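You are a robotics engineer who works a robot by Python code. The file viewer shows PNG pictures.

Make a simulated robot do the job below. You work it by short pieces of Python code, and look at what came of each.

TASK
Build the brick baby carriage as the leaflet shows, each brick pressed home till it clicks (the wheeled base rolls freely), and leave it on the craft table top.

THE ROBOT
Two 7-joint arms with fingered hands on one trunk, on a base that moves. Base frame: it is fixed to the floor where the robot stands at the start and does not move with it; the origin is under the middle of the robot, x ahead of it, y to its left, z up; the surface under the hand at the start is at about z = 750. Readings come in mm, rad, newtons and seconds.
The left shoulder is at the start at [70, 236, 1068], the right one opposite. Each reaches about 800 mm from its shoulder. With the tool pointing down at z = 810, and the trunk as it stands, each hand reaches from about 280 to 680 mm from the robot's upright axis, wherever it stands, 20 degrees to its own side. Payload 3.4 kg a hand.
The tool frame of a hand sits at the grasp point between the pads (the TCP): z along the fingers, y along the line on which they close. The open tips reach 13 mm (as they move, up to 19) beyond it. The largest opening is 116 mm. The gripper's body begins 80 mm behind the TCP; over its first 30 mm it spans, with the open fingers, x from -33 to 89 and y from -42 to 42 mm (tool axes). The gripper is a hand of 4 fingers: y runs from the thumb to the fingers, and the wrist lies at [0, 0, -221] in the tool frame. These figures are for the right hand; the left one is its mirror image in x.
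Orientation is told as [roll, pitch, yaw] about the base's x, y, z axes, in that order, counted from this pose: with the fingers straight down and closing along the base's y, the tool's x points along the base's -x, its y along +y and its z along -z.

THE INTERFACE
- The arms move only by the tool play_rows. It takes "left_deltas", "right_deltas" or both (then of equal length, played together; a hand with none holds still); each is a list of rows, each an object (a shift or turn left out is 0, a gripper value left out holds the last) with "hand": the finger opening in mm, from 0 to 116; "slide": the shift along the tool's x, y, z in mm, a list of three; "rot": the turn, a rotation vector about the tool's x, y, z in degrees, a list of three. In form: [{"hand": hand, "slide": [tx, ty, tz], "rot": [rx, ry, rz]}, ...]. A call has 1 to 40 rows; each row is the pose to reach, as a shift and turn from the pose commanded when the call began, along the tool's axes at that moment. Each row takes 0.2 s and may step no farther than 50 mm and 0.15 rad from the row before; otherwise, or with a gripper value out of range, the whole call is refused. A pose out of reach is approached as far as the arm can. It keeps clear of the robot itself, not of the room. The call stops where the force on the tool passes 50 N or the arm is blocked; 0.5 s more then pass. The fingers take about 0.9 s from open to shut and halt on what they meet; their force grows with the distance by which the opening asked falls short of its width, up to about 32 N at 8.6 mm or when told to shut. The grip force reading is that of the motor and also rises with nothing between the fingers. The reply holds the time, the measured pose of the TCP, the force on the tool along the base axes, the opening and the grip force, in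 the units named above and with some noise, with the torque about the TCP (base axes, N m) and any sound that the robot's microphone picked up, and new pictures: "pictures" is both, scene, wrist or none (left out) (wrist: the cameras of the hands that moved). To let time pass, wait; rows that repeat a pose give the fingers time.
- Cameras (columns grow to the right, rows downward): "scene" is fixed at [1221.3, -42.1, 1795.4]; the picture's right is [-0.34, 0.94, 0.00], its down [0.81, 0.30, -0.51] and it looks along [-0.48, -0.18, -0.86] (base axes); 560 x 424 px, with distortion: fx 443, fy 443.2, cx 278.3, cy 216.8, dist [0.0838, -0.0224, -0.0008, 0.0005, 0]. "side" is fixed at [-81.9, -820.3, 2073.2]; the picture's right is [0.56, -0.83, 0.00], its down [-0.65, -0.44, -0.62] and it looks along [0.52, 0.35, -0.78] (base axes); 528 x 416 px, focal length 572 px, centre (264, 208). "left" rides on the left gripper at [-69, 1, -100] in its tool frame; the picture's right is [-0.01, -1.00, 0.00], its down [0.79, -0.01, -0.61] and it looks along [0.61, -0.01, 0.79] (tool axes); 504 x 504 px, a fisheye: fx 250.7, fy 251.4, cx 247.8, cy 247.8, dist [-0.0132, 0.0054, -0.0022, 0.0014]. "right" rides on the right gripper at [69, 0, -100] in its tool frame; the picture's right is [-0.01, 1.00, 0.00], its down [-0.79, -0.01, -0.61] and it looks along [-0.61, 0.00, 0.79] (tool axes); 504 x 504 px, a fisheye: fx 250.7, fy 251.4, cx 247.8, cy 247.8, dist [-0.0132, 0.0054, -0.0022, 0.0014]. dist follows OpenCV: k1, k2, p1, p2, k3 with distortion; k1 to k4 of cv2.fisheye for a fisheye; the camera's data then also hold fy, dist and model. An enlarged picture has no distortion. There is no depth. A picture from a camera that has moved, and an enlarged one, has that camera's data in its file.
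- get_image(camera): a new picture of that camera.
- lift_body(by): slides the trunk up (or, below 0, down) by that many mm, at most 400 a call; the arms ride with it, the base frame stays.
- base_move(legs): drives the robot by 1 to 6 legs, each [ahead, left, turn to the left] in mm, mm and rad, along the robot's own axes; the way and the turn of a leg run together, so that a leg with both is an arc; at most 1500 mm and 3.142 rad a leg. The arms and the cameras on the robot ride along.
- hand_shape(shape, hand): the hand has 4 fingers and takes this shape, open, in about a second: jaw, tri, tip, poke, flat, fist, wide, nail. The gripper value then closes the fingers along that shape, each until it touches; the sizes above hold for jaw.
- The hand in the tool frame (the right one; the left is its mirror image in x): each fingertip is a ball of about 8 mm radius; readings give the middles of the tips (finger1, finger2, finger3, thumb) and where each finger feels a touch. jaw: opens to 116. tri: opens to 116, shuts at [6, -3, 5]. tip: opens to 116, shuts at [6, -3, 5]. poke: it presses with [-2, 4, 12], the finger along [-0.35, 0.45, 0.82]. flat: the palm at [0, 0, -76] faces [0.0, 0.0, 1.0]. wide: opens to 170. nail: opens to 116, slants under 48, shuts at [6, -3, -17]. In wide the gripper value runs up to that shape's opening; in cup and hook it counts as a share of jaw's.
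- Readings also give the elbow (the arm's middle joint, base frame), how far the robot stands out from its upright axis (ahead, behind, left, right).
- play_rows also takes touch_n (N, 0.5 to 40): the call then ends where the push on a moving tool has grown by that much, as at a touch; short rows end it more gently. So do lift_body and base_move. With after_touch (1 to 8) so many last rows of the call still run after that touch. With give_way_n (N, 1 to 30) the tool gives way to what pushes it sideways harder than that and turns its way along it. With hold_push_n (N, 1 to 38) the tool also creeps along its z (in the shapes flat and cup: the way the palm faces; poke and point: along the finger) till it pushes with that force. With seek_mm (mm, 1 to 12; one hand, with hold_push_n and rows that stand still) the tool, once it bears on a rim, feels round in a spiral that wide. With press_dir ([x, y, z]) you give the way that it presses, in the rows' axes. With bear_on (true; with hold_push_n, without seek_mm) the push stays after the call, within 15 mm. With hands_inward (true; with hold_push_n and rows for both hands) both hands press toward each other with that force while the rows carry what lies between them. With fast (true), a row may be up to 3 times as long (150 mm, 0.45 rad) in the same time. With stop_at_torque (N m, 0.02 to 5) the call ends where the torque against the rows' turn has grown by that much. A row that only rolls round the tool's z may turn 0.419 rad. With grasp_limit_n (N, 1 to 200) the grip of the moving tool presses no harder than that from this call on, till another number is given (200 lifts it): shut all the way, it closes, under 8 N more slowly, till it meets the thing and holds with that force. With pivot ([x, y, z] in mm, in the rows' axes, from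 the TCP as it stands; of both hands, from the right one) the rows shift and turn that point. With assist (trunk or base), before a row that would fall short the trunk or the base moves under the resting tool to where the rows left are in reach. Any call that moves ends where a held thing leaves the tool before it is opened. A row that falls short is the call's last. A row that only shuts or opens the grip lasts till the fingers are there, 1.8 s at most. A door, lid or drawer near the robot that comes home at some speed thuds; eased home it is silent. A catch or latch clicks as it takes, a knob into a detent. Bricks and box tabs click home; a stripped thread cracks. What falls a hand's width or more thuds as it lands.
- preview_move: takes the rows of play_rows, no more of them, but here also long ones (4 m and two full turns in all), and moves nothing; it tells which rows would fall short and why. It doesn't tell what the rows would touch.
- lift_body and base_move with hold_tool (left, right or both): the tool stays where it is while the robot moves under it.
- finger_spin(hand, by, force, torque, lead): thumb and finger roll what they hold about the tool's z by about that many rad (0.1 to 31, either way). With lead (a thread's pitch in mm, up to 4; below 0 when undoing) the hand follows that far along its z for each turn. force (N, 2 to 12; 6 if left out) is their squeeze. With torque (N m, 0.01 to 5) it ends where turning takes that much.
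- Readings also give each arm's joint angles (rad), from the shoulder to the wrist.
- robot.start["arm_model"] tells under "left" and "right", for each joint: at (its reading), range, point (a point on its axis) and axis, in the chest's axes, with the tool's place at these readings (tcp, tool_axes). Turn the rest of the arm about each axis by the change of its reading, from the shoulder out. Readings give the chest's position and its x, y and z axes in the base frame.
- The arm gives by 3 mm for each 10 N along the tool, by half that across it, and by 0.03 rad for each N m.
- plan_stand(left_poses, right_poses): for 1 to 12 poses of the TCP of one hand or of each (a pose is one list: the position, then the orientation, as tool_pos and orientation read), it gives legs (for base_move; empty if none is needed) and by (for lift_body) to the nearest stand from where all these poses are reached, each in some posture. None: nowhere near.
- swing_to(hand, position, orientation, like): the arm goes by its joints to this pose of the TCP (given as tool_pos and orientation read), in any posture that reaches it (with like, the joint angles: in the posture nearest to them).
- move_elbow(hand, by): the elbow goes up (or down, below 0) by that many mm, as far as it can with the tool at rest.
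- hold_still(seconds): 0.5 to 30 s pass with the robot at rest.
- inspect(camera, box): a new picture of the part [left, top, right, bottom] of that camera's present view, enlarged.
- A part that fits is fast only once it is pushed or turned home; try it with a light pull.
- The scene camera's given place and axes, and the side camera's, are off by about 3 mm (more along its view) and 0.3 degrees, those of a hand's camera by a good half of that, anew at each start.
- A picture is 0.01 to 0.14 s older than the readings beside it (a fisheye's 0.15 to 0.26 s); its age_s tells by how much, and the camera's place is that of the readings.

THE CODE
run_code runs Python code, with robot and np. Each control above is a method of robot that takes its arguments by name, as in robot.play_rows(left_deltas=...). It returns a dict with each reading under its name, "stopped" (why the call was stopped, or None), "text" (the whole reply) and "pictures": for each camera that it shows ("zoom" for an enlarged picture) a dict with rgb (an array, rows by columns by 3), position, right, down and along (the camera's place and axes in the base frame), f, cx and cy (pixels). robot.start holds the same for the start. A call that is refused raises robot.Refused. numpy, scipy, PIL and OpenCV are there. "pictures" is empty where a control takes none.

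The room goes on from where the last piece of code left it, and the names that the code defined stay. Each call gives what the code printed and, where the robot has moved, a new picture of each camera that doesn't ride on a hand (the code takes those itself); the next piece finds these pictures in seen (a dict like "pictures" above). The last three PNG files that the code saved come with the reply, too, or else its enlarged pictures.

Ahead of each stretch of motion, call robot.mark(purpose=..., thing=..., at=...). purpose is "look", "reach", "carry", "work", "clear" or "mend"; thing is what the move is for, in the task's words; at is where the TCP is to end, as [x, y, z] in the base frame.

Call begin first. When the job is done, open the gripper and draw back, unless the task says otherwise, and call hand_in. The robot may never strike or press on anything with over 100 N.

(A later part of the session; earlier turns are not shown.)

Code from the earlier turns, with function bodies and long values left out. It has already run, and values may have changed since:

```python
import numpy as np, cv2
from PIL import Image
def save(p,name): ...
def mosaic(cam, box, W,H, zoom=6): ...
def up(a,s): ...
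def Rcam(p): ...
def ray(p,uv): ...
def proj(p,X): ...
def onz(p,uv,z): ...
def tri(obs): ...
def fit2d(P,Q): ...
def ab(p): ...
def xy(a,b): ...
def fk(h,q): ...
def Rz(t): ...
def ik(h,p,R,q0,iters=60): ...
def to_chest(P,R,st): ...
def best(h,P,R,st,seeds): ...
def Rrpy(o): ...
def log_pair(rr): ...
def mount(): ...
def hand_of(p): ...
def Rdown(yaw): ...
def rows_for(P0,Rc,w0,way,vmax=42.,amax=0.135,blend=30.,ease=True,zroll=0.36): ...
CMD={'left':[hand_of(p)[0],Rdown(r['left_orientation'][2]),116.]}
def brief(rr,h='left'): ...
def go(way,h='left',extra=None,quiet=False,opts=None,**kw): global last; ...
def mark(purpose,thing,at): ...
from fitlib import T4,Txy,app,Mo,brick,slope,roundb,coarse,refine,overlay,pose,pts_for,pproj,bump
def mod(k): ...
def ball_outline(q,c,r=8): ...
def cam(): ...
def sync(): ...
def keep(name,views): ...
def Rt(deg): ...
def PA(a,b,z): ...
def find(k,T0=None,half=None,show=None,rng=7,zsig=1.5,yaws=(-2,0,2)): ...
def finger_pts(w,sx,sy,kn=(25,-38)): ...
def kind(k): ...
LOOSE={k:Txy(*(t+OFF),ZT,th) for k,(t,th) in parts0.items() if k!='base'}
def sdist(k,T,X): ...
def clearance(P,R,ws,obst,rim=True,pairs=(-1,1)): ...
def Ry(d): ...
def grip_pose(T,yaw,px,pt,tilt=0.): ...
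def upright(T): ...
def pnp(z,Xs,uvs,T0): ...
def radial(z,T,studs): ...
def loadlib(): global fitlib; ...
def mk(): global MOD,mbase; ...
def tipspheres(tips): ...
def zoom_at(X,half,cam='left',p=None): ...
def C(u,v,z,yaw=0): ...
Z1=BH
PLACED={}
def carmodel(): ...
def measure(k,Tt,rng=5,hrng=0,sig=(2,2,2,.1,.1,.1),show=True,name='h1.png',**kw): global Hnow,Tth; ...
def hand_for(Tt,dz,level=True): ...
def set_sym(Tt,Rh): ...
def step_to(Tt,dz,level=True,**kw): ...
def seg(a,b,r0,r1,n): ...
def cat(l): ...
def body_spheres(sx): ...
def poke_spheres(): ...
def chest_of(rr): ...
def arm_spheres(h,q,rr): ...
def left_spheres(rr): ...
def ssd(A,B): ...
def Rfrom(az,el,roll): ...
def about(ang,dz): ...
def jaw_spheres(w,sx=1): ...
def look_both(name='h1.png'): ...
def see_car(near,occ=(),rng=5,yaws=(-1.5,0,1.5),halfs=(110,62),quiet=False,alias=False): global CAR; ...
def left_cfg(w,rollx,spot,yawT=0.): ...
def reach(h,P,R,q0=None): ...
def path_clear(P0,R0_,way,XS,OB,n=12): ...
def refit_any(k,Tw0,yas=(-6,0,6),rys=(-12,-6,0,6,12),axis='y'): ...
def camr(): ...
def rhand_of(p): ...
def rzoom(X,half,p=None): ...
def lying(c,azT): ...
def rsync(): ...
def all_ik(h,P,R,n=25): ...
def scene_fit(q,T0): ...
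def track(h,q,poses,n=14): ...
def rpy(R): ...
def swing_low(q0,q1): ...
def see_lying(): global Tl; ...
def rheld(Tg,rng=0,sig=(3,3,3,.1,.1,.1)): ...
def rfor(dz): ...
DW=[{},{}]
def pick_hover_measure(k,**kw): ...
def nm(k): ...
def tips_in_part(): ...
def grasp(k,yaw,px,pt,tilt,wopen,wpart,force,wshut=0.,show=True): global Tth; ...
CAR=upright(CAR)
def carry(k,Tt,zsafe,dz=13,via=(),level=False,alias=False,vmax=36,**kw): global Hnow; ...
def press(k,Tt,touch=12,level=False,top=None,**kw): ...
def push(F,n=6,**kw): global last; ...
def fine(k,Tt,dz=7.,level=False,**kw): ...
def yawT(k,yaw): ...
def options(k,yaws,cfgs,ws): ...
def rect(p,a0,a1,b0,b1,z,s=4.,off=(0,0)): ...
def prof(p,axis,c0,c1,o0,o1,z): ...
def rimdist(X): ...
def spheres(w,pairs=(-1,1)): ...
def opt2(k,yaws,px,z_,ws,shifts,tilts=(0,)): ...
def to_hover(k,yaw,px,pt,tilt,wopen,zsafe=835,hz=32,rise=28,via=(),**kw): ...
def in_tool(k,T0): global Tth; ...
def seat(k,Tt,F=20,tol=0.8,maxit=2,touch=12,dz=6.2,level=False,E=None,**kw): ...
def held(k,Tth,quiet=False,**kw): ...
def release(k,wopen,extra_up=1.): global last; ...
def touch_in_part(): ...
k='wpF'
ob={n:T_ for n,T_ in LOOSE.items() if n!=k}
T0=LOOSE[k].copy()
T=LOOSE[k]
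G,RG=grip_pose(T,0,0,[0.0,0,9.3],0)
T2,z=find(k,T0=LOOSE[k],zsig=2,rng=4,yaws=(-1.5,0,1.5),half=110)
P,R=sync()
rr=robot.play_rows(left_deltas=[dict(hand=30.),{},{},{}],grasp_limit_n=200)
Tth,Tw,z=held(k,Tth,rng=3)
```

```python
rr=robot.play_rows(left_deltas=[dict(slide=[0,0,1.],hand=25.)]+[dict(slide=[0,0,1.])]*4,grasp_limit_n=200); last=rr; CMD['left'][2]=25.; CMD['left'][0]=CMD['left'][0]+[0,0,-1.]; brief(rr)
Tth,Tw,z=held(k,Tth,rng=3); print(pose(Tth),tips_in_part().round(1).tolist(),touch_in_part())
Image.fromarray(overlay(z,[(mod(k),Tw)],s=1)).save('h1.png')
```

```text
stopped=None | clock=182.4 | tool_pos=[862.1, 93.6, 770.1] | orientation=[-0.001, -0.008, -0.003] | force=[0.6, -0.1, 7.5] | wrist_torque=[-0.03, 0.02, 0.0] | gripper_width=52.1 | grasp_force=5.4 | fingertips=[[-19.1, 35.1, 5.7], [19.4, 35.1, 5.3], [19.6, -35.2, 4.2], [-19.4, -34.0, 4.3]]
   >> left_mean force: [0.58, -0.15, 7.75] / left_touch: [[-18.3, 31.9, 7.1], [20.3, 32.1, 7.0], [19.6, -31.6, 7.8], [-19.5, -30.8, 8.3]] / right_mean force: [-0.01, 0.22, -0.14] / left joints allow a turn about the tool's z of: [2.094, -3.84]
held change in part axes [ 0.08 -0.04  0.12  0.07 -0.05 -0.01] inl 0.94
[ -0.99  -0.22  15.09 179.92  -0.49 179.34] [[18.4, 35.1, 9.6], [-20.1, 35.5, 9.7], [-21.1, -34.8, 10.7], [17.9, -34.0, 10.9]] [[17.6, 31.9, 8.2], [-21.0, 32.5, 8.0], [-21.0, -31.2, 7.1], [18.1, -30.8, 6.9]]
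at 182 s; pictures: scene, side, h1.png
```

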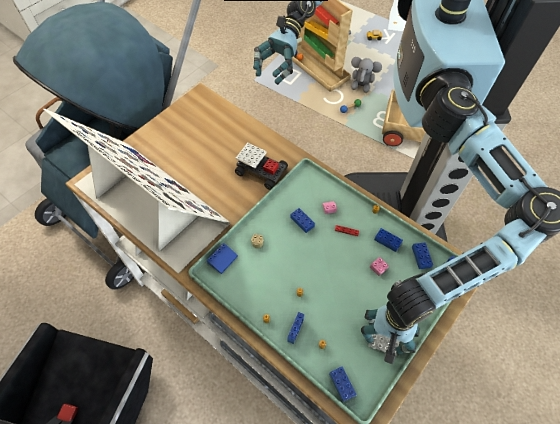

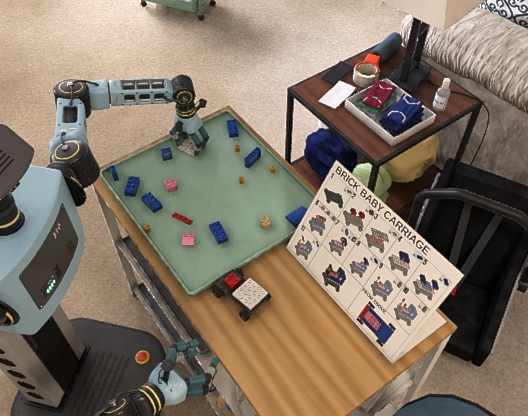

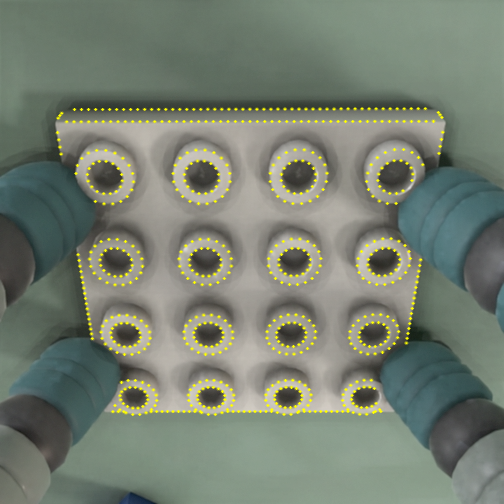

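```python
mark('mend',nm(k),G)
rr=robot.play_rows(left_deltas=[dict(hand=66.),dict(slide=[0,0,0.6]),dict(slide=[0,0,1.4]),dict(slide=[0,0,1.4]),dict(slide=[0,0,1.4])]); last=rr; CMD['left'][2]=66.; CMD['left'][0]=CMD['left'][0]+[0,0,-1.4]; brief(rr)
T2,z=find(k,T0=LOOSE[k],zsig=2,rng=4,yaws=(-1.5,0,1.5),half=110)
LOOSE[k]=upright(T2); P,R=hand_of(z); Tth=np.linalg.inv(T4(P,R))@T2; print(pose(Tth),tips_in_part().round(1).tolist(), touch_in_part())
Image.fromarray(overlay(z,[(mod(k),T2)],s=1)).save('h1.png')
```

```text
stopped=None | clock=185.2 | tool_pos=[861.8, 93.1, 769.0] | orientation=[0.0, -0.004, -0.003] | force=[1.1, -0.2, 9.3] | wrist_torque=[0.04, 0.18, 0.02] | gripper_width=65.5 | grasp_force=0.1 | fingertips=[[-19.6, 40.9, 3.9], [18.7, 40.7, 3.9], [18.8, -42.0, 4.2], [-18.3, -42.5, 3.9]]
   >> left_mean force: [-0.2, 0.17, 8.47] / right_mean force: [0.59, -0.08, 0.26] / left joints allow a turn about the tool's z of: [2.094, -3.84]
wpF [859.61  90.23 752.49  -0.12   0.1   -0.56] inl 0.95 sd [0.08 0.03 0.11] shift [-0.71 -2.72 -0.76]
[   0.05   -1.72   13.84  179.86   -0.23 -179.7 ] [[19.4, 42.7, 10.1], [-18.9, 42.3, 10.0], [-18.6, -40.4, 9.5], [18.5, -40.7, 9.9]] []
at 185 s; pictures: scene, side, h1.png
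```

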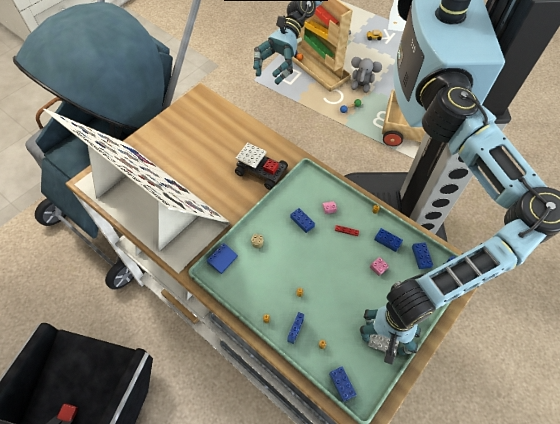

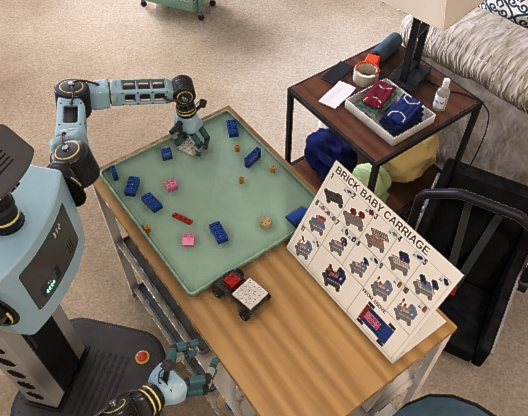

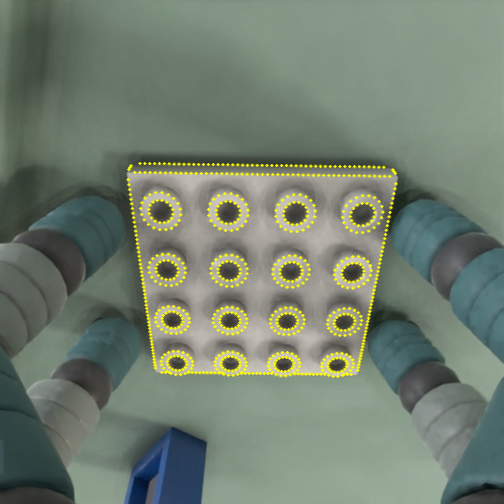

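```python
rr=robot.play_rows(left_deltas=[dict(hand=30.),{},{},{}],grasp_limit_n=200); last=rr; CMD['left'][2]=30.; brief(rr)
Tth,Tw,z=held(k,Tth,rng=3); print(pose(Tth),tips_in_part().round(1).tolist(),touch_in_part())
Image.fromarray(overlay(z,[(mod(k),Tw)],s=1)).save('h1.png')
```

```text
stopped=None | clock=186.7 | tool_pos=[863.5, 92.7, 772.7] | orientation=[-0.011, -0.011, -0.004] | force=[-0.6, -1.3, 17.2] | wrist_torque=[-0.25, -0.13, -0.04] | gripper_width=41.2 | grasp_force=12.4 | fingertips=[[-19.0, 27.8, 4.2], [19.2, 28.3, 4.1], [18.8, -29.2, 3.6], [-17.8, -25.8, 2.7]]
   >> left_mean force: [-0.25, -0.49, 13.24] / left_touch: [[-19.9, 29.9, 11.4], [19.0, 29.8, 12.5], [16.7, -31.4, 10.2], [-20.1, -27.8, 9.5]] / right_mean force: [0.03, -0.11, -0.12] / left joints allow a turn about the tool's z of: [2.094, -3.84]
held change in part axes [ 0.05 -0.69 -3.73  0.59  0.46 -0.06] inl 0.93
[   0.01   -2.42   17.57 -179.55   -0.69 -179.64] [[18.7, 30.4, 13.4], [-19.5, 30.7, 13.0], [-18.8, -26.8, 14.0], [17.8, -23.1, 15.3]] [[19.6, 32.5, 6.2], [-19.3, 32.1, 4.6], [-16.6, -29.0, 7.4], [20.2, -25.2, 8.5]]
at 187 s; pictures: scene, side, h1.png
```

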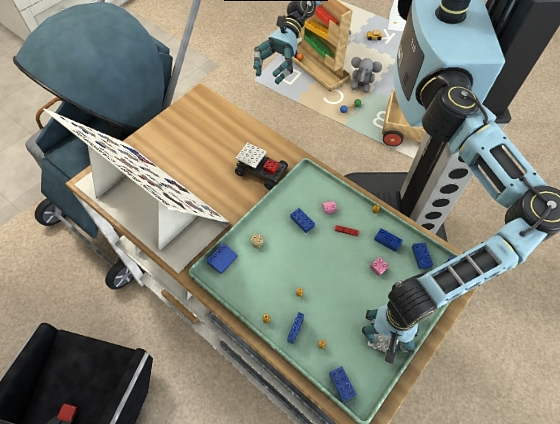

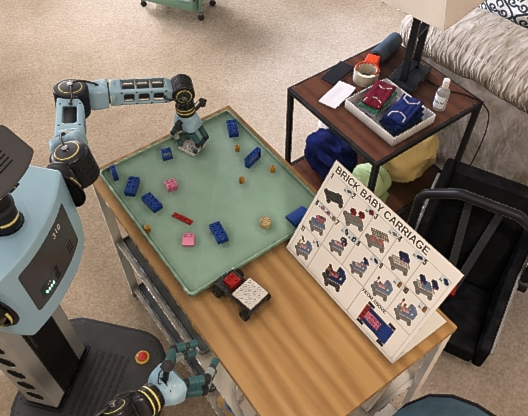

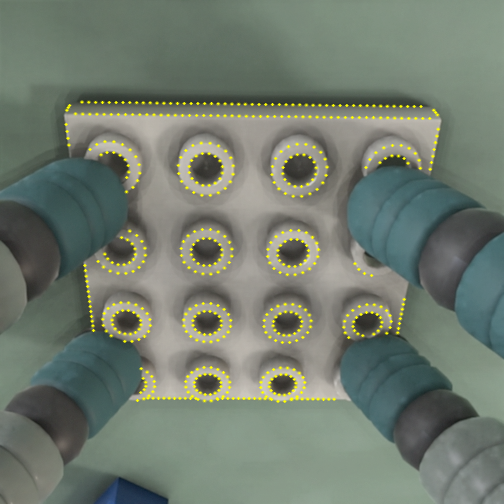

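```python
P,R=sync(); print(P)
rr=robot.play_rows(left_deltas=[dict(slide=[0,0,-4.]),dict(slide=[0,0,-8.]),dict(slide=[0,0,-11.]),dict(slide=[0,0,-11.]),dict(slide=[0,0,-11.]),dict(slide=[0,0,-11.])]); last=rr; brief(rr)
P,R=sync(); print(P)
T0=T4(P,R)@Tth
Tth_,Tw,z=held(k,Tth,rng=5); print(pose(Tth_),pose(Tw))
z=zoom_at(Tw[:3,3],110)
Image.fromarray(np.hstack([z['rgb'],overlay(z,[(mod(k),Tw)],s=1)])).save('h1.png')
```

```text
[859.7   91.59 770.19]
stopped=stopped in row 6 (left hand): the held thing left the tool; the commanded pose is now the measured one | clock=188.7 | tool_pos=[863.4, 94.3, 777.3] | orientation=[-0.006, -0.002, -0.004] | force=[-0.2, 0.7, 2.6] | wrist_torque=[-0.06, 0.05, -0.02] | gripper_width=28.3 | grasp_force=0.1 | fingertips=[[-19.3, 22.0, 3.6], [19.3, 22.7, 4.7], [19.3, -20.1, 3.9], [-19.0, -23.1, 5.0]]
   >> left_mean force: [0.08, 0.43, 0.51] / left_touch: [-, -, [21.0, -22.6, 10.7], [-24.7, -27.2, 10.7]] / right_mean force: [0.04, -0.12, -0.02] / left joints allow a turn about the tool's z of: [2.094, -3.84] / stopped in row 6 (left hand): the held thing left the tool; the commanded pose is now the measured one
[861.16  92.25 776.1 ]
held change in part axes [ 3.33 -4.61 -4.46 -0.34 -0.38 -2.29] inl 0.67
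[  -3.23   -7.02   22.11 -179.92   -0.33 -177.34] [864.39  85.09 754.05  -0.24   0.23  -2.77]
at 189 s; pictures: scene, side, h1.png
```

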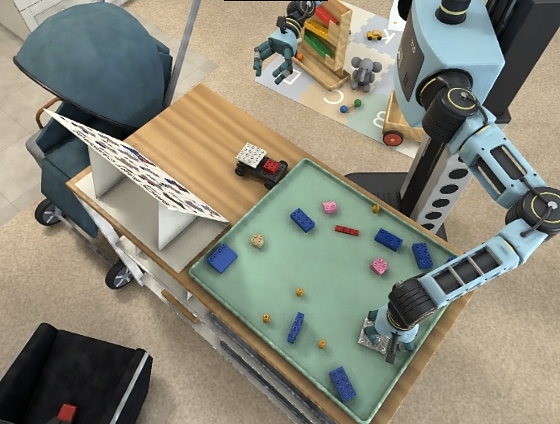

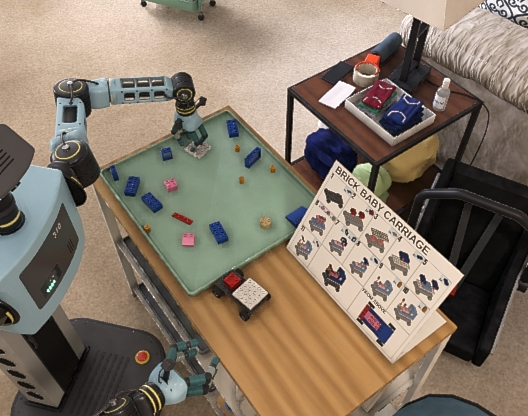

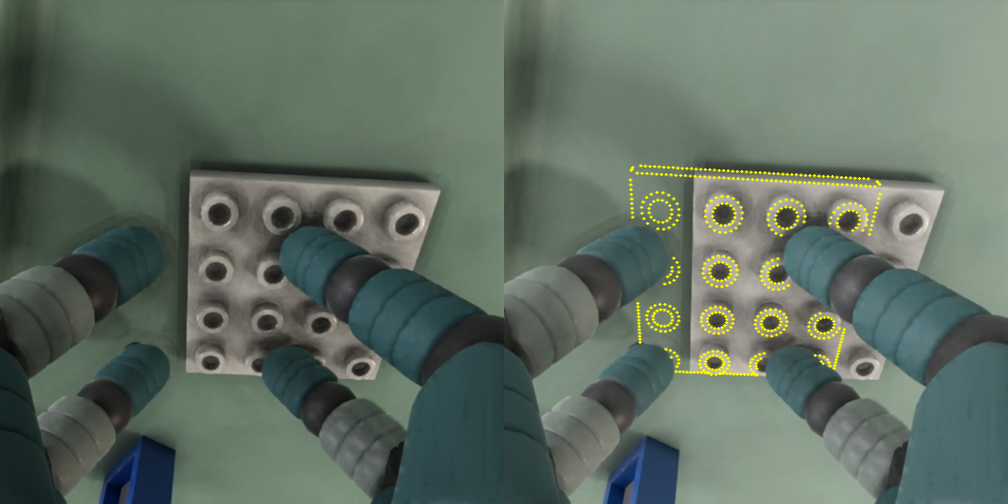

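```python
T0=upright(Tw)@Txy(0,-16,0); T0[2,3]=753.
T2,z=find(k,T0=T0,zsig=2,rng=4,yaws=(-2,0,2),half=110)
LOOSE[k]=upright(T2); T=LOOSE[k]
Image.fromarray(overlay(z,[(mod(k),T2)],s=1)).save('h0.png')
G,RG=grip_pose(T,0,0,[0.0,0,9.3],0); print(G,clearance(G,RG,(70,),ob))
if abs(T2[2,3]-753)<2:
    P,R=sync(); CMD['left'][2]=30.
    mark('mend',nm(k),G)
    rr=go([(P+[0,0,7],R,30.),(G+[0,0,14],RG,70.),(G+[0,0,2.5],RG,70.)],extra=DW,opts=dict(vmax=9,blend=3))
    T2,z=find(k,T0=LOOSE[k],zsig=2,rng=4,yaws=(-1.5,0,1.5),half=110)
    LOOSE[k]=upright(T2); P,R=sync(); Tth=np.linalg.inv(T4(P,R))@T2; print(pose(Tth),tips_in_part().round(1).tolist(), touch_in_part())
    Image.fromarray(overlay(z,[(mod(k),T2)],s=1)).save('h1.png')
```

```text
wpF [863.82  69.14 754.42  -0.16   0.06  -2.79] inl 0.91 sd [0.08 0.05 0.14] shift [0.21 0.03 1.42]
[863.82  69.14 768.72] (np.float64(29.1), 'rim')
stopped=None | clock=191.1 | tool_pos=[866.1, 70.1, 770.3] | orientation=[0.002, -0.002, -0.048] | force=[0.3, -1.1, -0.6] | wrist_torque=[0.03, -0.01, 0.03] | gripper_width=69.8 | grasp_force=0.1 | fingertips=[[-18.9, 42.8, 3.0], [19.8, 42.6, 5.2], [19.0, -42.7, 4.9], [-19.2, -43.4, 5.1]]
   >> left_mean force: [0.77, -0.21, 2.06] / right_mean force: [0.05, 0.33, 0.22] / left joints allow a turn about the tool's z of: [2.094, -3.84]
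   rows 8 cam-hand [862.47  70.35 767.84] off cmd [-1.35  1.21 -3.38] rot(deg) [0.23 0.02 0.09] q [1.7, 2.098, -1.847, 1.67, -1.656, 1.415, -0.815] chest z 1064.9
wpF [863.    65.74 752.52   0.03   0.05  -0.  ] inl 0.93 sd [0.08 0.03 0.11] shift [-0.82 -3.4  -1.9 ]
[ -0.76  -4.64  15.3  179.8   -0.02 177.3 ] [[20.4, 46.5, 12.5], [-18.3, 48.1, 10.3], [-21.5, -37.1, 10.3], [16.6, -39.6, 10.1]] []
at 191 s; pictures: scene, side, h0.png, h1.png
```

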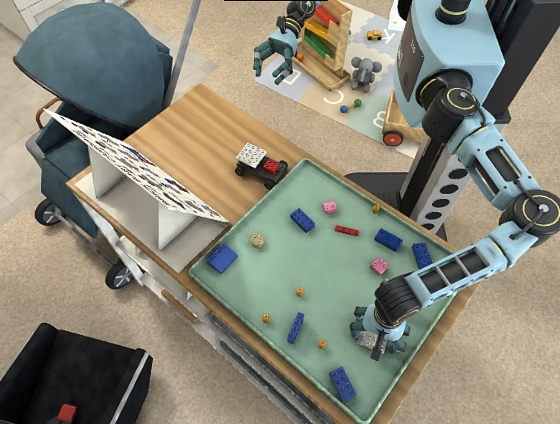

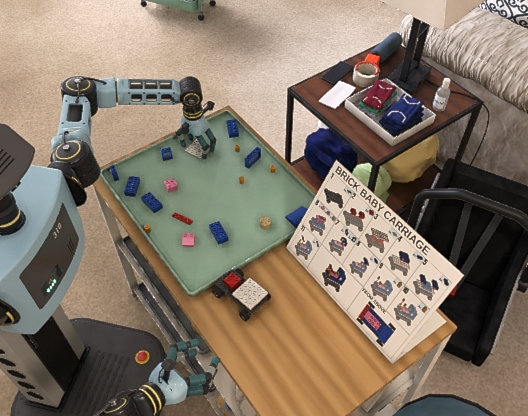

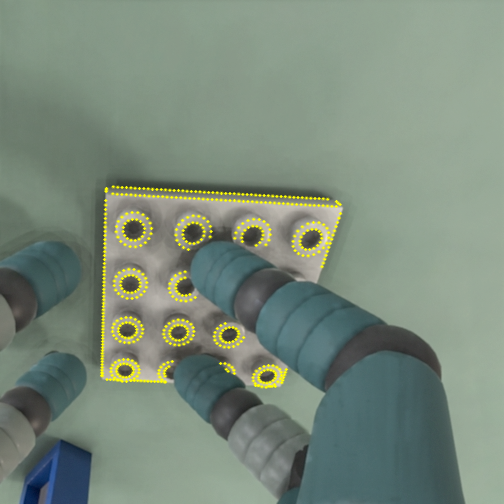

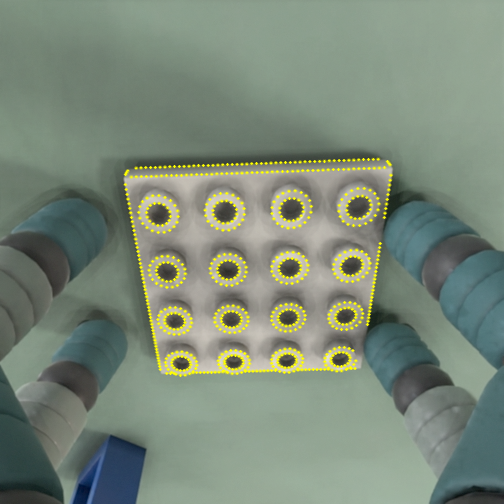

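```python
T=LOOSE[k]; P,R=sync()
G,RG=grip_pose(T,0,0,[0.0,0,9.3],0)
mark('mend',nm(k),G)
rr=go([(np.r_[G[:2]+[0,-0.5],P[2]+0.5],RG,70.),(np.r_[G[:2]+[0,-0.5],G[2]-5.5],RG,70.)],extra=DW,opts=dict(vmax=2.8,blend=0))
T2,z=find(k,T0=LOOSE[k],zsig=2,rng=4,yaws=(-1.5,0,1.5),half=110)
LOOSE[k]=upright(T2); P,R=hand_of(z); Tth=np.linalg.inv(T4(P,R))@T2; print(pose(Tth),tips_in_part().round(1).tolist(), touch_in_part())
Image.fromarray(overlay(z,[(mod(k),T2)],s=1)).save('h1.png')
```

```text
stopped=None | clock=192.7 | tool_pos=[866.3, 64.6, 769.6] | orientation=[0.0, -0.002, -0.003] | force=[-0.8, 1.2, 10.9] | wrist_torque=[-0.02, 0.01, -0.03] | gripper_width=69.9 | grasp_force=0.1 | fingertips=[[-18.9, 42.8, 3.0], [18.2, 42.8, 3.8], [19.0, -42.7, 4.9], [-19.2, -43.4, 5.1]]
   >> left_mean force: [-0.68, 0.2, 10.34] / right_mean force: [0.1, 0.5, -0.06] / left joints allow a turn about the tool's z of: [2.094, -3.665]
   rows 8 cam-hand [863.62  64.71 767.28] off cmd [ 0.62 -0.52  5.96] rot(deg) [-0.   -0.02 -0.25] q [1.698, 2.08, -1.857, 1.658, -1.648, 1.4, -0.766] chest z 1064.6
wpF [864.17  66.08 753.37  -0.03   0.09  -0.4 ] inl 0.95 sd [0.08 0.03 0.11] shift [1.16 0.35 0.85]
[  -0.53    1.37   13.91  179.97   -0.11 -179.86] [[18.2, 41.5, 11.0], [-18.9, 41.4, 10.1], [-19.4, -44.1, 9.0], [18.8, -44.7, 8.8]] []
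at 193 s; pictures: scene, side, h1.png
```

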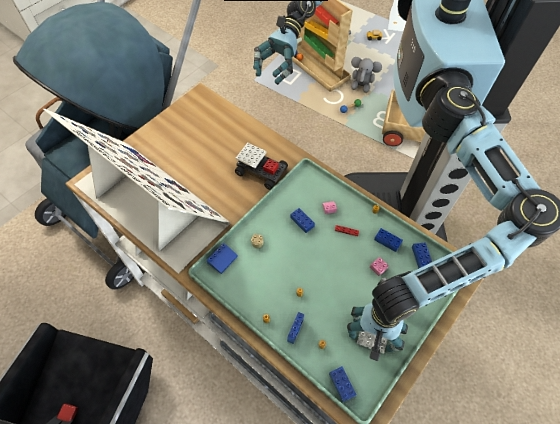

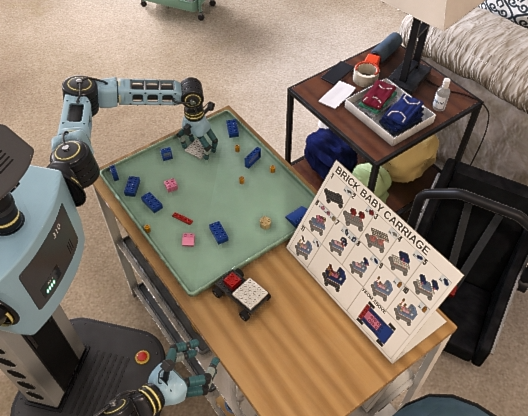

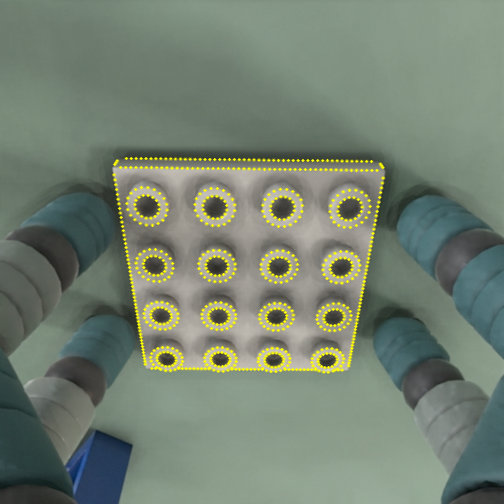

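```python
s=[0,0.6,3.4]
rr=robot.play_rows(left_deltas=[dict(slide=s),dict(slide=s),dict(slide=s,hand=30.),dict(slide=s),dict(slide=s),dict(slide=s)],grasp_limit_n=200); last=rr; CMD['left'][2]=30.; brief(rr)
Tth,Tw,z=held(k,Tth,rng=3); print(pose(Tth),tips_in_part().round(1).tolist(),touch_in_part())
Image.fromarray(overlay(z,[(mod(k),Tw)],s=1)).save('h1.png')
```

```text
stopped=None | clock=194.6 | tool_pos=[866.1, 65.4, 770.7] | orientation=[-0.002, -0.004, -0.001] | force=[0.4, 0.9, 20.4] | wrist_torque=[0.08, 0.07, 0.04] | gripper_width=45.3 | grasp_force=11.7 | fingertips=[[-18.5, 29.8, 3.4], [19.0, 29.9, 4.4], [19.0, -29.4, 4.2], [-18.7, -29.1, 4.4]]
   >> left_mean force: [-0.29, 0.08, 19.58] / left_touch: [[-18.8, 31.0, 10.4], [19.4, 30.0, 7.7], [19.7, -29.4, 6.9], [-16.7, -31.1, 10.3]] / right_mean force: [0.06, -0.04, -0.18] / left joints allow a turn about the tool's z of: [2.094, -3.665]
held change in part axes [ 0.65 -2.03 -1.51  0.    0.3   0.45] inl 0.94
[ -1.17  -0.66  15.42 179.97  -0.41 179.7 ] [[17.4, 30.4, 12.2], [-20.1, 30.7, 10.9], [-20.4, -28.6, 11.1], [17.3, -28.5, 11.1]] [[17.8, 31.6, 5.2], [-20.5, 30.8, 7.6], [-21.1, -28.6, 8.4], [15.3, -30.5, 5.2]]
at 195 s; pictures: scene, side, h1.png
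```

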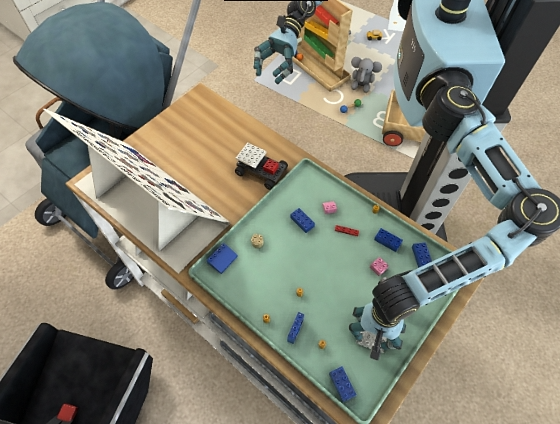

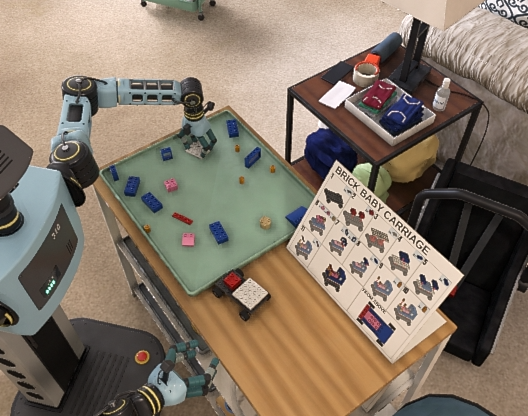

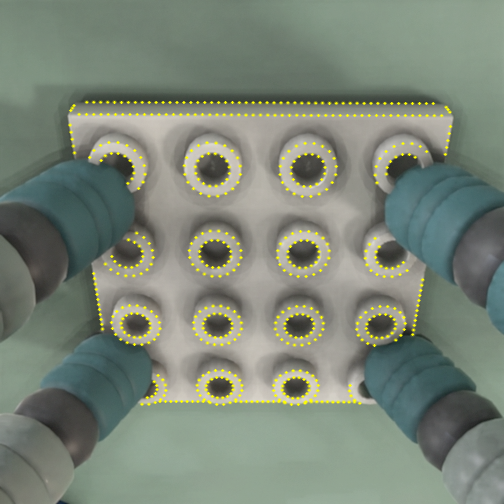

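```python
rr=robot.play_rows(left_deltas=[dict(hand=0.),{},{}],grasp_limit_n=200); last=rr; CMD['left'][2]=0.; brief(rr)
Tth,Tw,z=held(k,Tth,rng=2); print(pose(Tth),tips_in_part().round(1).tolist(),touch_in_part())
```

```text
stopped=None | clock=195.8 | tool_pos=[866.1, 65.2, 770.7] | orientation=[0.0, -0.004, 0.001] | force=[1.0, -0.6, 21.0] | wrist_torque=[0.12, 0.02, 0.1] | gripper_width=45.1 | grasp_force=21.2 | fingertips=[[-18.5, 29.8, 3.4], [19.0, 29.9, 4.4], [18.9, -29.5, 4.3], [-18.7, -29.1, 4.4]]
   >> left_mean force: [0.82, -0.14, 20.82] / left_touch: [[-19.5, 31.3, 11.2], [17.8, 30.7, 9.4], [19.9, -29.3, 9.1], [-17.2, -30.4, 12.7]] / right_mean force: [-0.1, 0.01, 0.1] / left joints allow a turn about the tool's z of: [2.094, -3.665]
held change in part axes [-0.05  0.14 -0.1  -0.12 -0.06 -0.1 ] inl 0.94
[ -1.12  -0.51  15.52 179.85  -0.35 179.79] [[17.4, 30.2, 12.3], [-20.1, 30.5, 11.1], [-20.2, -28.9, 11.0], [17.4, -28.7, 11.2]] [[18.5, 31.7, 4.5], [-18.8, 31.3, 6.1], [-21.2, -28.7, 6.2], [16.0, -30.0, 2.8]]
at 196 s; pictures: scene, side, 766_zoom.png
```

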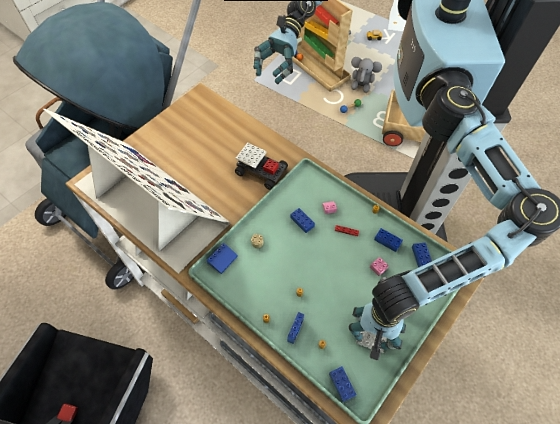

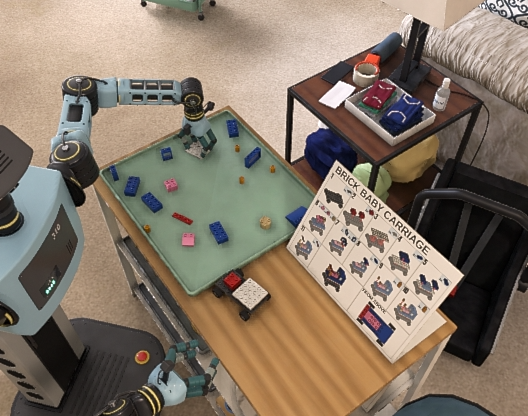

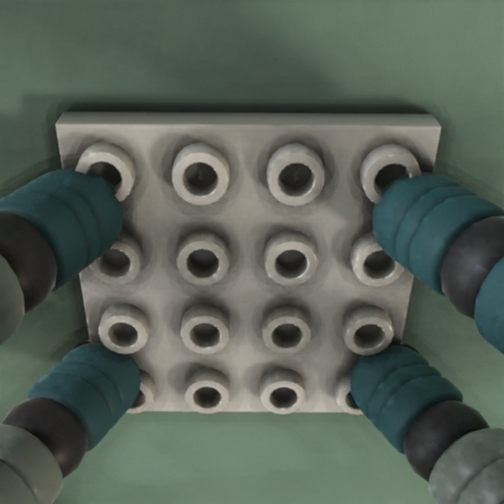

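```python
mark('carry',nm(k),hand_of(z)[0]+[0,0,15])
rr=robot.play_rows(left_deltas=[{},{}]+[dict(slide=[0,0,-float(s)]) for s in (2,4.5,7.5,11,16,22,22,22)]); last=rr; brief(rr)
Tth,Tw,z=held(k,Tth,rng=3); print(pose(Tth),pose(Tw),tips_in_part().round(1).tolist(),touch_in_part())
Image.fromarray(overlay(z,[(mod(k),Tw)],s=1)).save('h1.png')
```

```text
stopped=None | clock=198.0 | tool_pos=[866.4, 65.2, 784.2] | orientation=[0.0, -0.001, -0.004] | force=[0.3, 0.4, -0.2] | wrist_torque=[0.02, 0.01, 0.01] | gripper_width=45.0 | grasp_force=31.7 | fingertips=[[-18.5, 29.8, 3.4], [19.0, 29.9, 4.4], [18.9, -29.5, 4.3], [-18.3, -28.9, 4.0]]
   >> left_mean force: [-0.26, 0.09, 0.1] / left_touch: [[-18.5, 31.7, 11.6], [17.9, 31.6, 11.1], [18.7, -31.2, 10.5], [-16.0, -30.3, 11.4]] / right_mean force: [-0.24, 0.32, -0.28] / left joints allow a turn about the tool's z of: [2.094, -3.665]
held change in part axes [ 0.04  0.26 -0.13 -0.16 -0.32 -0.1 ] inl 0.88
[ -1.17  -0.26  15.65 179.69  -0.04 179.89] [865.17  65.39 767.32  -0.14   0.18  -0.13] [[17.4, 30.0, 12.4], [-20.1, 30.1, 11.4], [-20.1, -29.3, 11.2], [17.1, -28.7, 11.5]] [[17.4, 31.9, 4.2], [-19.0, 31.9, 4.7], [-19.9, -30.9, 5.0], [14.8, -30.1, 4.1]]
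at 198 s; pictures: scene, side, h1.png
```

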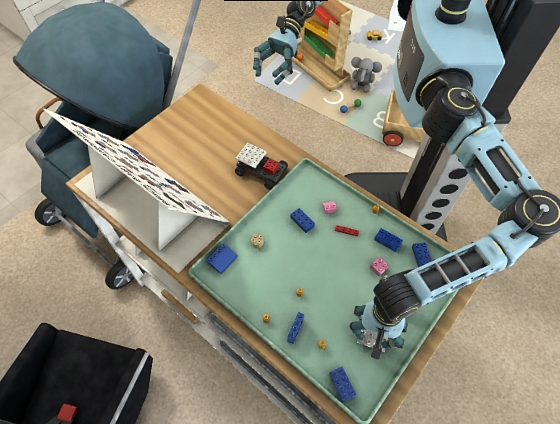

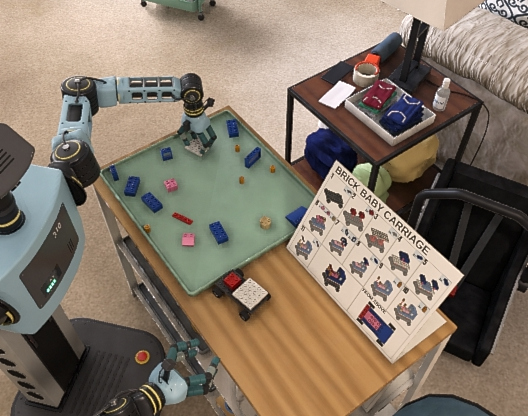

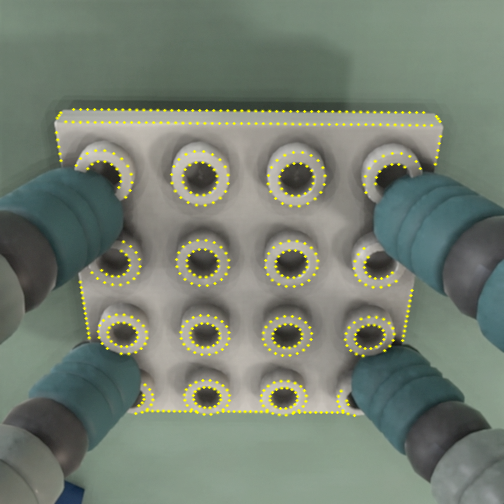

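```python
Tt=set_sym(C(96,32,Z1),Rt(-80)); print(pose(CAR@Tt), pose(Tt))
E=carry(k,Tt,zsafe=825,dz=13)
```

```text
[ 512.78 -323.15  798.31    0.02    0.1   -98.95] [ 32.    0.   51.2   0.    0.  180. ]
stopped=None | clock=201.9 | tool_pos=[513.9, -323.4, 827.4] | orientation=[0.006, -0.002, -1.726] | force=[-0.5, 0.5, -0.7] | wrist_torque=[-0.03, -0.02, 0.0] | gripper_width=44.7 | grasp_force=32.1 | fingertips=[[-18.5, 29.8, 3.4], [19.0, 29.9, 4.4], [18.9, -29.5, 4.3], [-18.3, -28.9, 4.0]]
   >> left_mean force: [-0.64, -0.69, -0.38] / left_touch: [[-19.0, 32.3, 12.2], [18.9, 31.9, 11.6], [19.5, -31.2, 11.2], [-16.0, -30.9, 11.5]] / right_mean force: [-0.2, 0.44, -0.44] / left joints allow a turn about the tool's z of: [1.92, -4.014]
   rows 19 cam-hand [ 513.95 -320.31  825.83] off cmd [ 0.79  1.79 -1.13] rot(deg) [-0.25 -0.39  0.13] q [1.679, 0.785, -1.735, 1.82, -1.527, 1.468, -1.054] chest z 1061.3
held change in part axes [ 0.14  0.05 -0.26 -0.07 -0.44 -0.16] inl 0.97
car [ 506.37 -353.13  744.14   -0.05    0.25   80.52] moved [ 1.3   1.68 -2.93] inl [0.91] n 634 sd [0.13 0.26 0.13]
ERR part vs place (x,y,z,rx,ry,rz) [-0.02  2.1  14.72  0.17 -0.2   0.5 ]
at 202 s; pictures: scene, side, h1.png
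```

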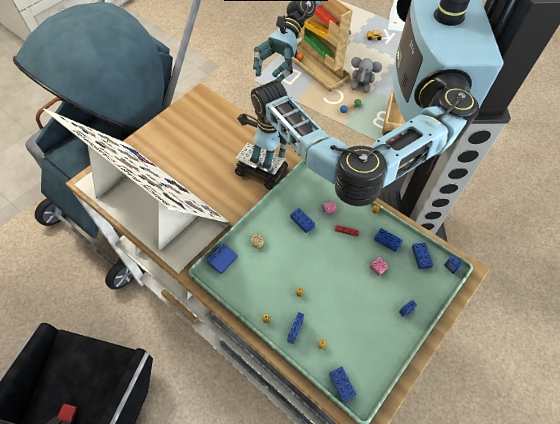

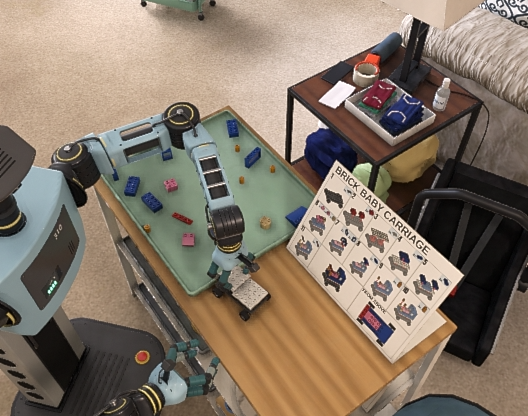

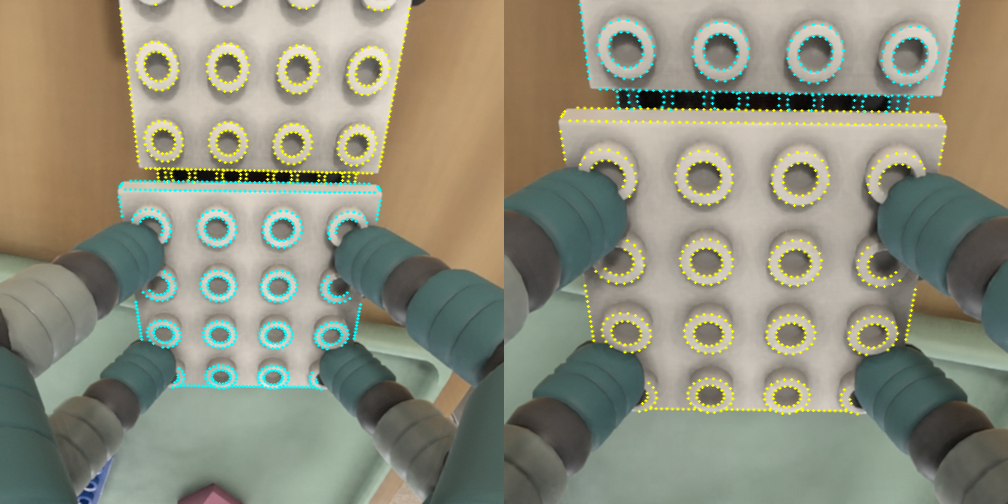

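```python
Tb=Tt@Txy(-0.4,0,0)
E=fine(k,Tb,dz=7.5,show=False)
if np.abs(E[:2,3]).max()>0.7: E=fine(k,Tb,dz=7.0,show=False)
ck=seat(k,Tb,F=22)
```

```text
held change in part axes [ 0.03  0.03  0.04 -0.06 -0.07  0.04] inl 0.94
car [ 507.22 -352.2   748.     -0.12    0.51   80.78] moved [ 1.04 -0.69  3.87] inl [1.0] n 413 sd [0.31 0.46 0.16]
ERR part vs place (x,y,z,rx,ry,rz) [ 2.33 -0.32  6.08 -0.02 -0.13 -0.13]
held change in part axes [ 0.01  0.02 -0.    0.06  0.01 -0.03] inl 0.96
car [ 507.78 -349.41  747.66   -0.01   -1.08   80.78] moved [ 2.85 -0.11 -0.31] inl [0.96] n 484 sd [0.3  0.32 0.14]
ERR part vs place (x,y,z,rx,ry,rz) [ 0.69  0.25  4.5   0.07 -1.58 -0.15]
stopped=stopped in row 7 (left hand): the force on the tool changed by as much as was asked; the commanded pose now lies on the row's line, as far along as the tool got | clock=206.1 | tool_pos=[512.7, -318.8, 816.1] | orientation=[0.005, -0.002, -1.736] | force=[-0.9, 0.1, 0.8] | wrist_torque=[-0.01, 0.03, -0.04] | gripper_width=44.6 | grasp_force=32.0 | fingertips=[[-18.5, 29.8, 3.4], [19.0, 29.9, 4.4], [18.9, -29.5, 4.3], [-18.3, -28.9, 4.0]]
   >> left_touch: [[-19.1, 32.4, 12.3], [18.8, 32.0, 12.0], [19.2, -31.2, 12.1], [-16.8, -31.5, 12.2]] / left joints allow a turn about the tool's z of: [1.92, -4.014] / heard: click / stopped in row 7 (left hand): the force on the tool changed by as much as was asked; the commanded pose now lies on the row's line, as far along as the tool got
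   rows 7 cam-hand [ 510.69 -317.67  814.52] off cmd [-2.38 -0.72  4.18] rot(deg) [ 0.01  0.1  -0.3 ] q [1.656, 0.796, -1.744, 1.836, -1.55, 1.447, -1.054] chest z 1061.1
held change in part axes [ 0.08 -0.03  0.12 -0.06 -0.12 -0.01] inl 0.9
car [ 504.93 -351.03  747.45   -0.1     0.41   80.02] moved [-2.06  2.56 -0.17] inl [1.0] n 423 sd [0.3  0.31 0.14]
ERR part vs place (x,y,z,rx,ry,rz) [ 0.36 -0.09  0.34 -0.18 -0.23  0.45]
tips in part [[17.2, 29.9, 12.4], [-20.3, 30.0, 11.8], [-20.2, -29.4, 11.4], [17.0, -28.8, 11.4]] CLICK
at 206 s; pictures: scene, side, h1.png
```

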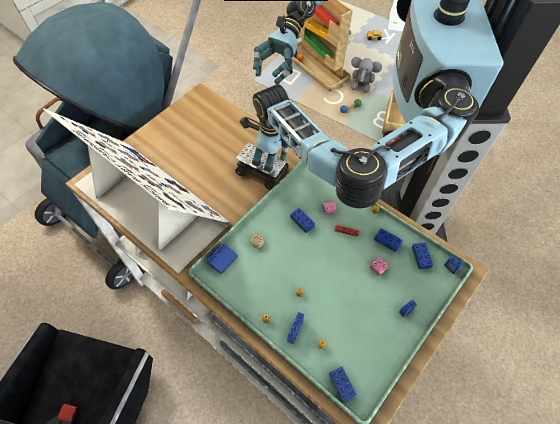

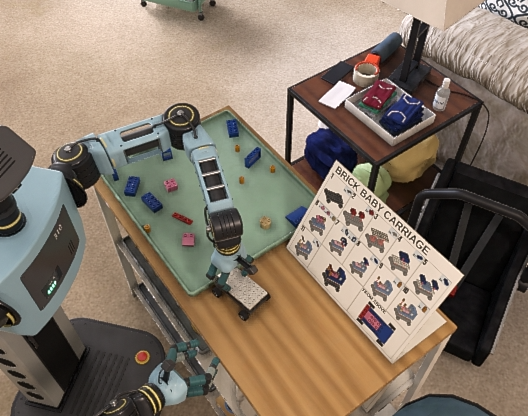

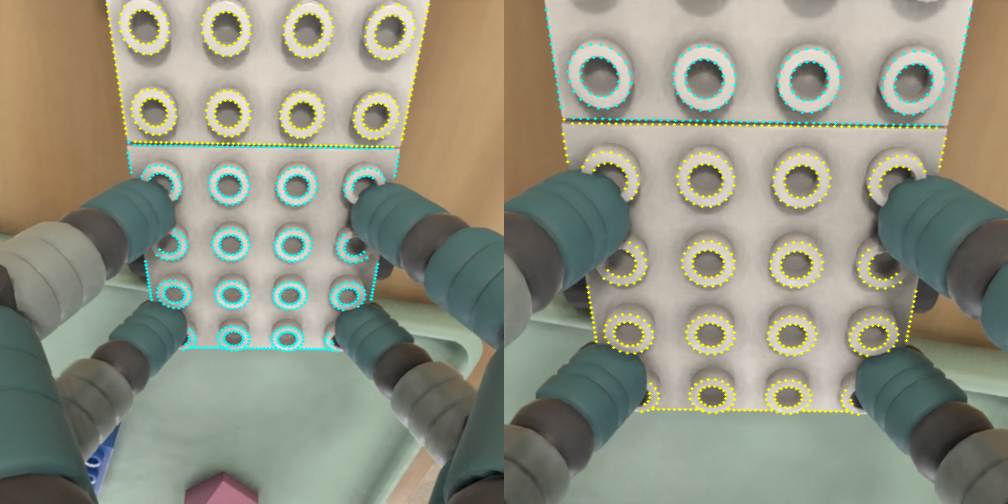

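```python
release(k,70.)
PLACED[k]=C(96,32,Z1); mcar=carmodel(); del LOOSE[k]
k='blueA'
rr=to_hover(k,180,0,[0,0,15],0,52.,zsafe=850,hz=32,rise=25)
T,z=pick_hover_measure(k)
Image.fromarray(overlay(z,[(mod(k),T)],s=1)).save('h1.png')
```

```text
released [0.1, 0.1, 0.3] 72.0 None []
stopped=None | clock=209.6 | tool_pos=[634.3, -184.3, 807.1] | orientation=[0.0, -0.002, -2.089] | force=[0.2, 0.0, -0.5] | wrist_torque=[0.01, 0.01, 0.02] | gripper_width=52.4 | grasp_force=0.0 | fingertips=[[-19.8, 34.2, 4.2], [19.1, 34.3, 4.8], [19.2, -34.2, 3.9], [-18.2, -33.9, 4.5]]
   >> left_mean force: [0.1, -0.5, -0.34] / right_mean force: [-0.05, -0.14, 0.15] / left joints allow a turn about the tool's z of: [1.222, -4.712]
   rows 9 cam-hand [ 635.33 -182.81  804.79] off cmd [ 5.37  2.63 -0.21] rot(deg) [ 0.02 -0.12  0.01] q [1.623, 1.449, -1.738, 2.161, -1.632, 1.47, -1.728] chest z 1061.8
blueA [ 633.91 -182.71  750.04   -0.02    0.04   59.77] inl 0.95 sd [0.08 0.09 0.16] shift [ 3.96  2.72 -2.96]
at 210 s; pictures: scene, side, h1.png
```

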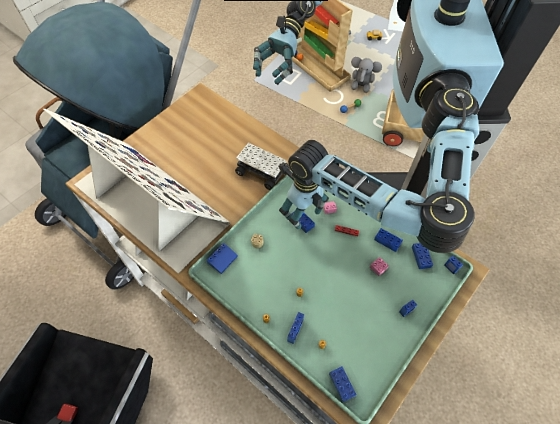

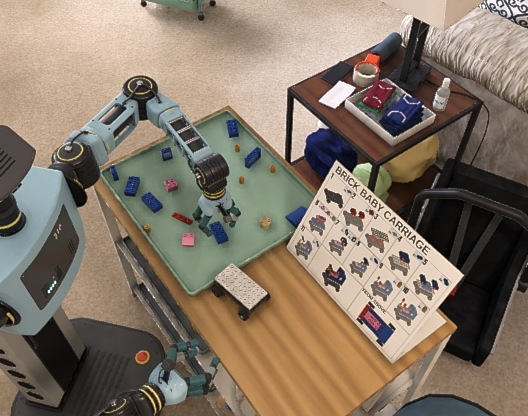

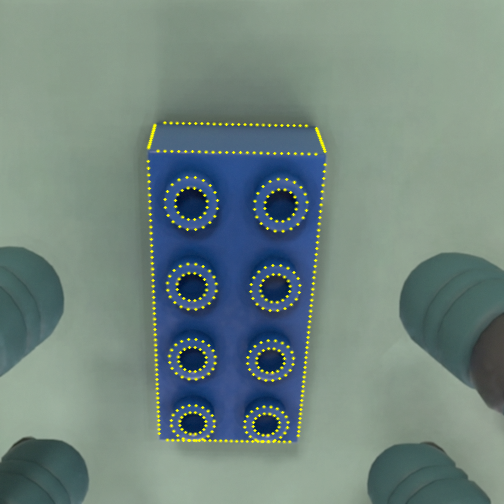

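```python
rr=grasp(k,180,0,[0,0,15],0,52.,32.,24,wshut=10.)
print(touch_in_part())
```

```text
stopped=None | clock=212.1 | tool_pos=[631.2, -186.1, 771.1] | orientation=[-0.002, 0.0, -2.097] | force=[-0.3, -1.4, 0.4] | wrist_torque=[-0.01, 0.0, 0.01] | gripper_width=31.4 | grasp_force=23.8 | fingertips=[[-19.9, 20.9, 2.8], [18.8, 21.2, 3.9], [19.1, -21.5, 3.5], [-17.9, -21.4, 2.9]]
   >> left_mean force: [0.07, 0.08, -0.05] / left_touch: [[-18.5, 15.4, 3.1], [19.6, 15.9, 4.8], [18.8, -16.0, 3.2], [-17.8, -15.7, 2.6]] / right_mean force: [-0.13, 0.02, -0.1] / left joints allow a turn about the tool's z of: [1.222, -4.712]
   rows 7 cam-hand [ 631.95 -184.    769.98] off cmd [-1.97 -1.29 -0.06] rot(deg) [ 0.06 -0.03  0.11] q [1.55, 1.424, -1.777, 2.143, -1.696, 1.382, -1.721] chest z 1061.8
held change in part axes [ 0.45  0.79  3.32 -0.3   0.46 -0.23] inl 0.98
tips in part [[-20.4, -21.9, 13.6], [18.3, -22.0, 12.8], [18.5, 20.7, 13.4], [-18.5, 20.5, 13.7]]
[[-19.0, -16.3, 13.3], [19.1, -16.7, 11.9], [18.2, 15.2, 13.7], [-18.4, 14.8, 14.0]]
at 212 s; pictures: scene, side, h1.png
```

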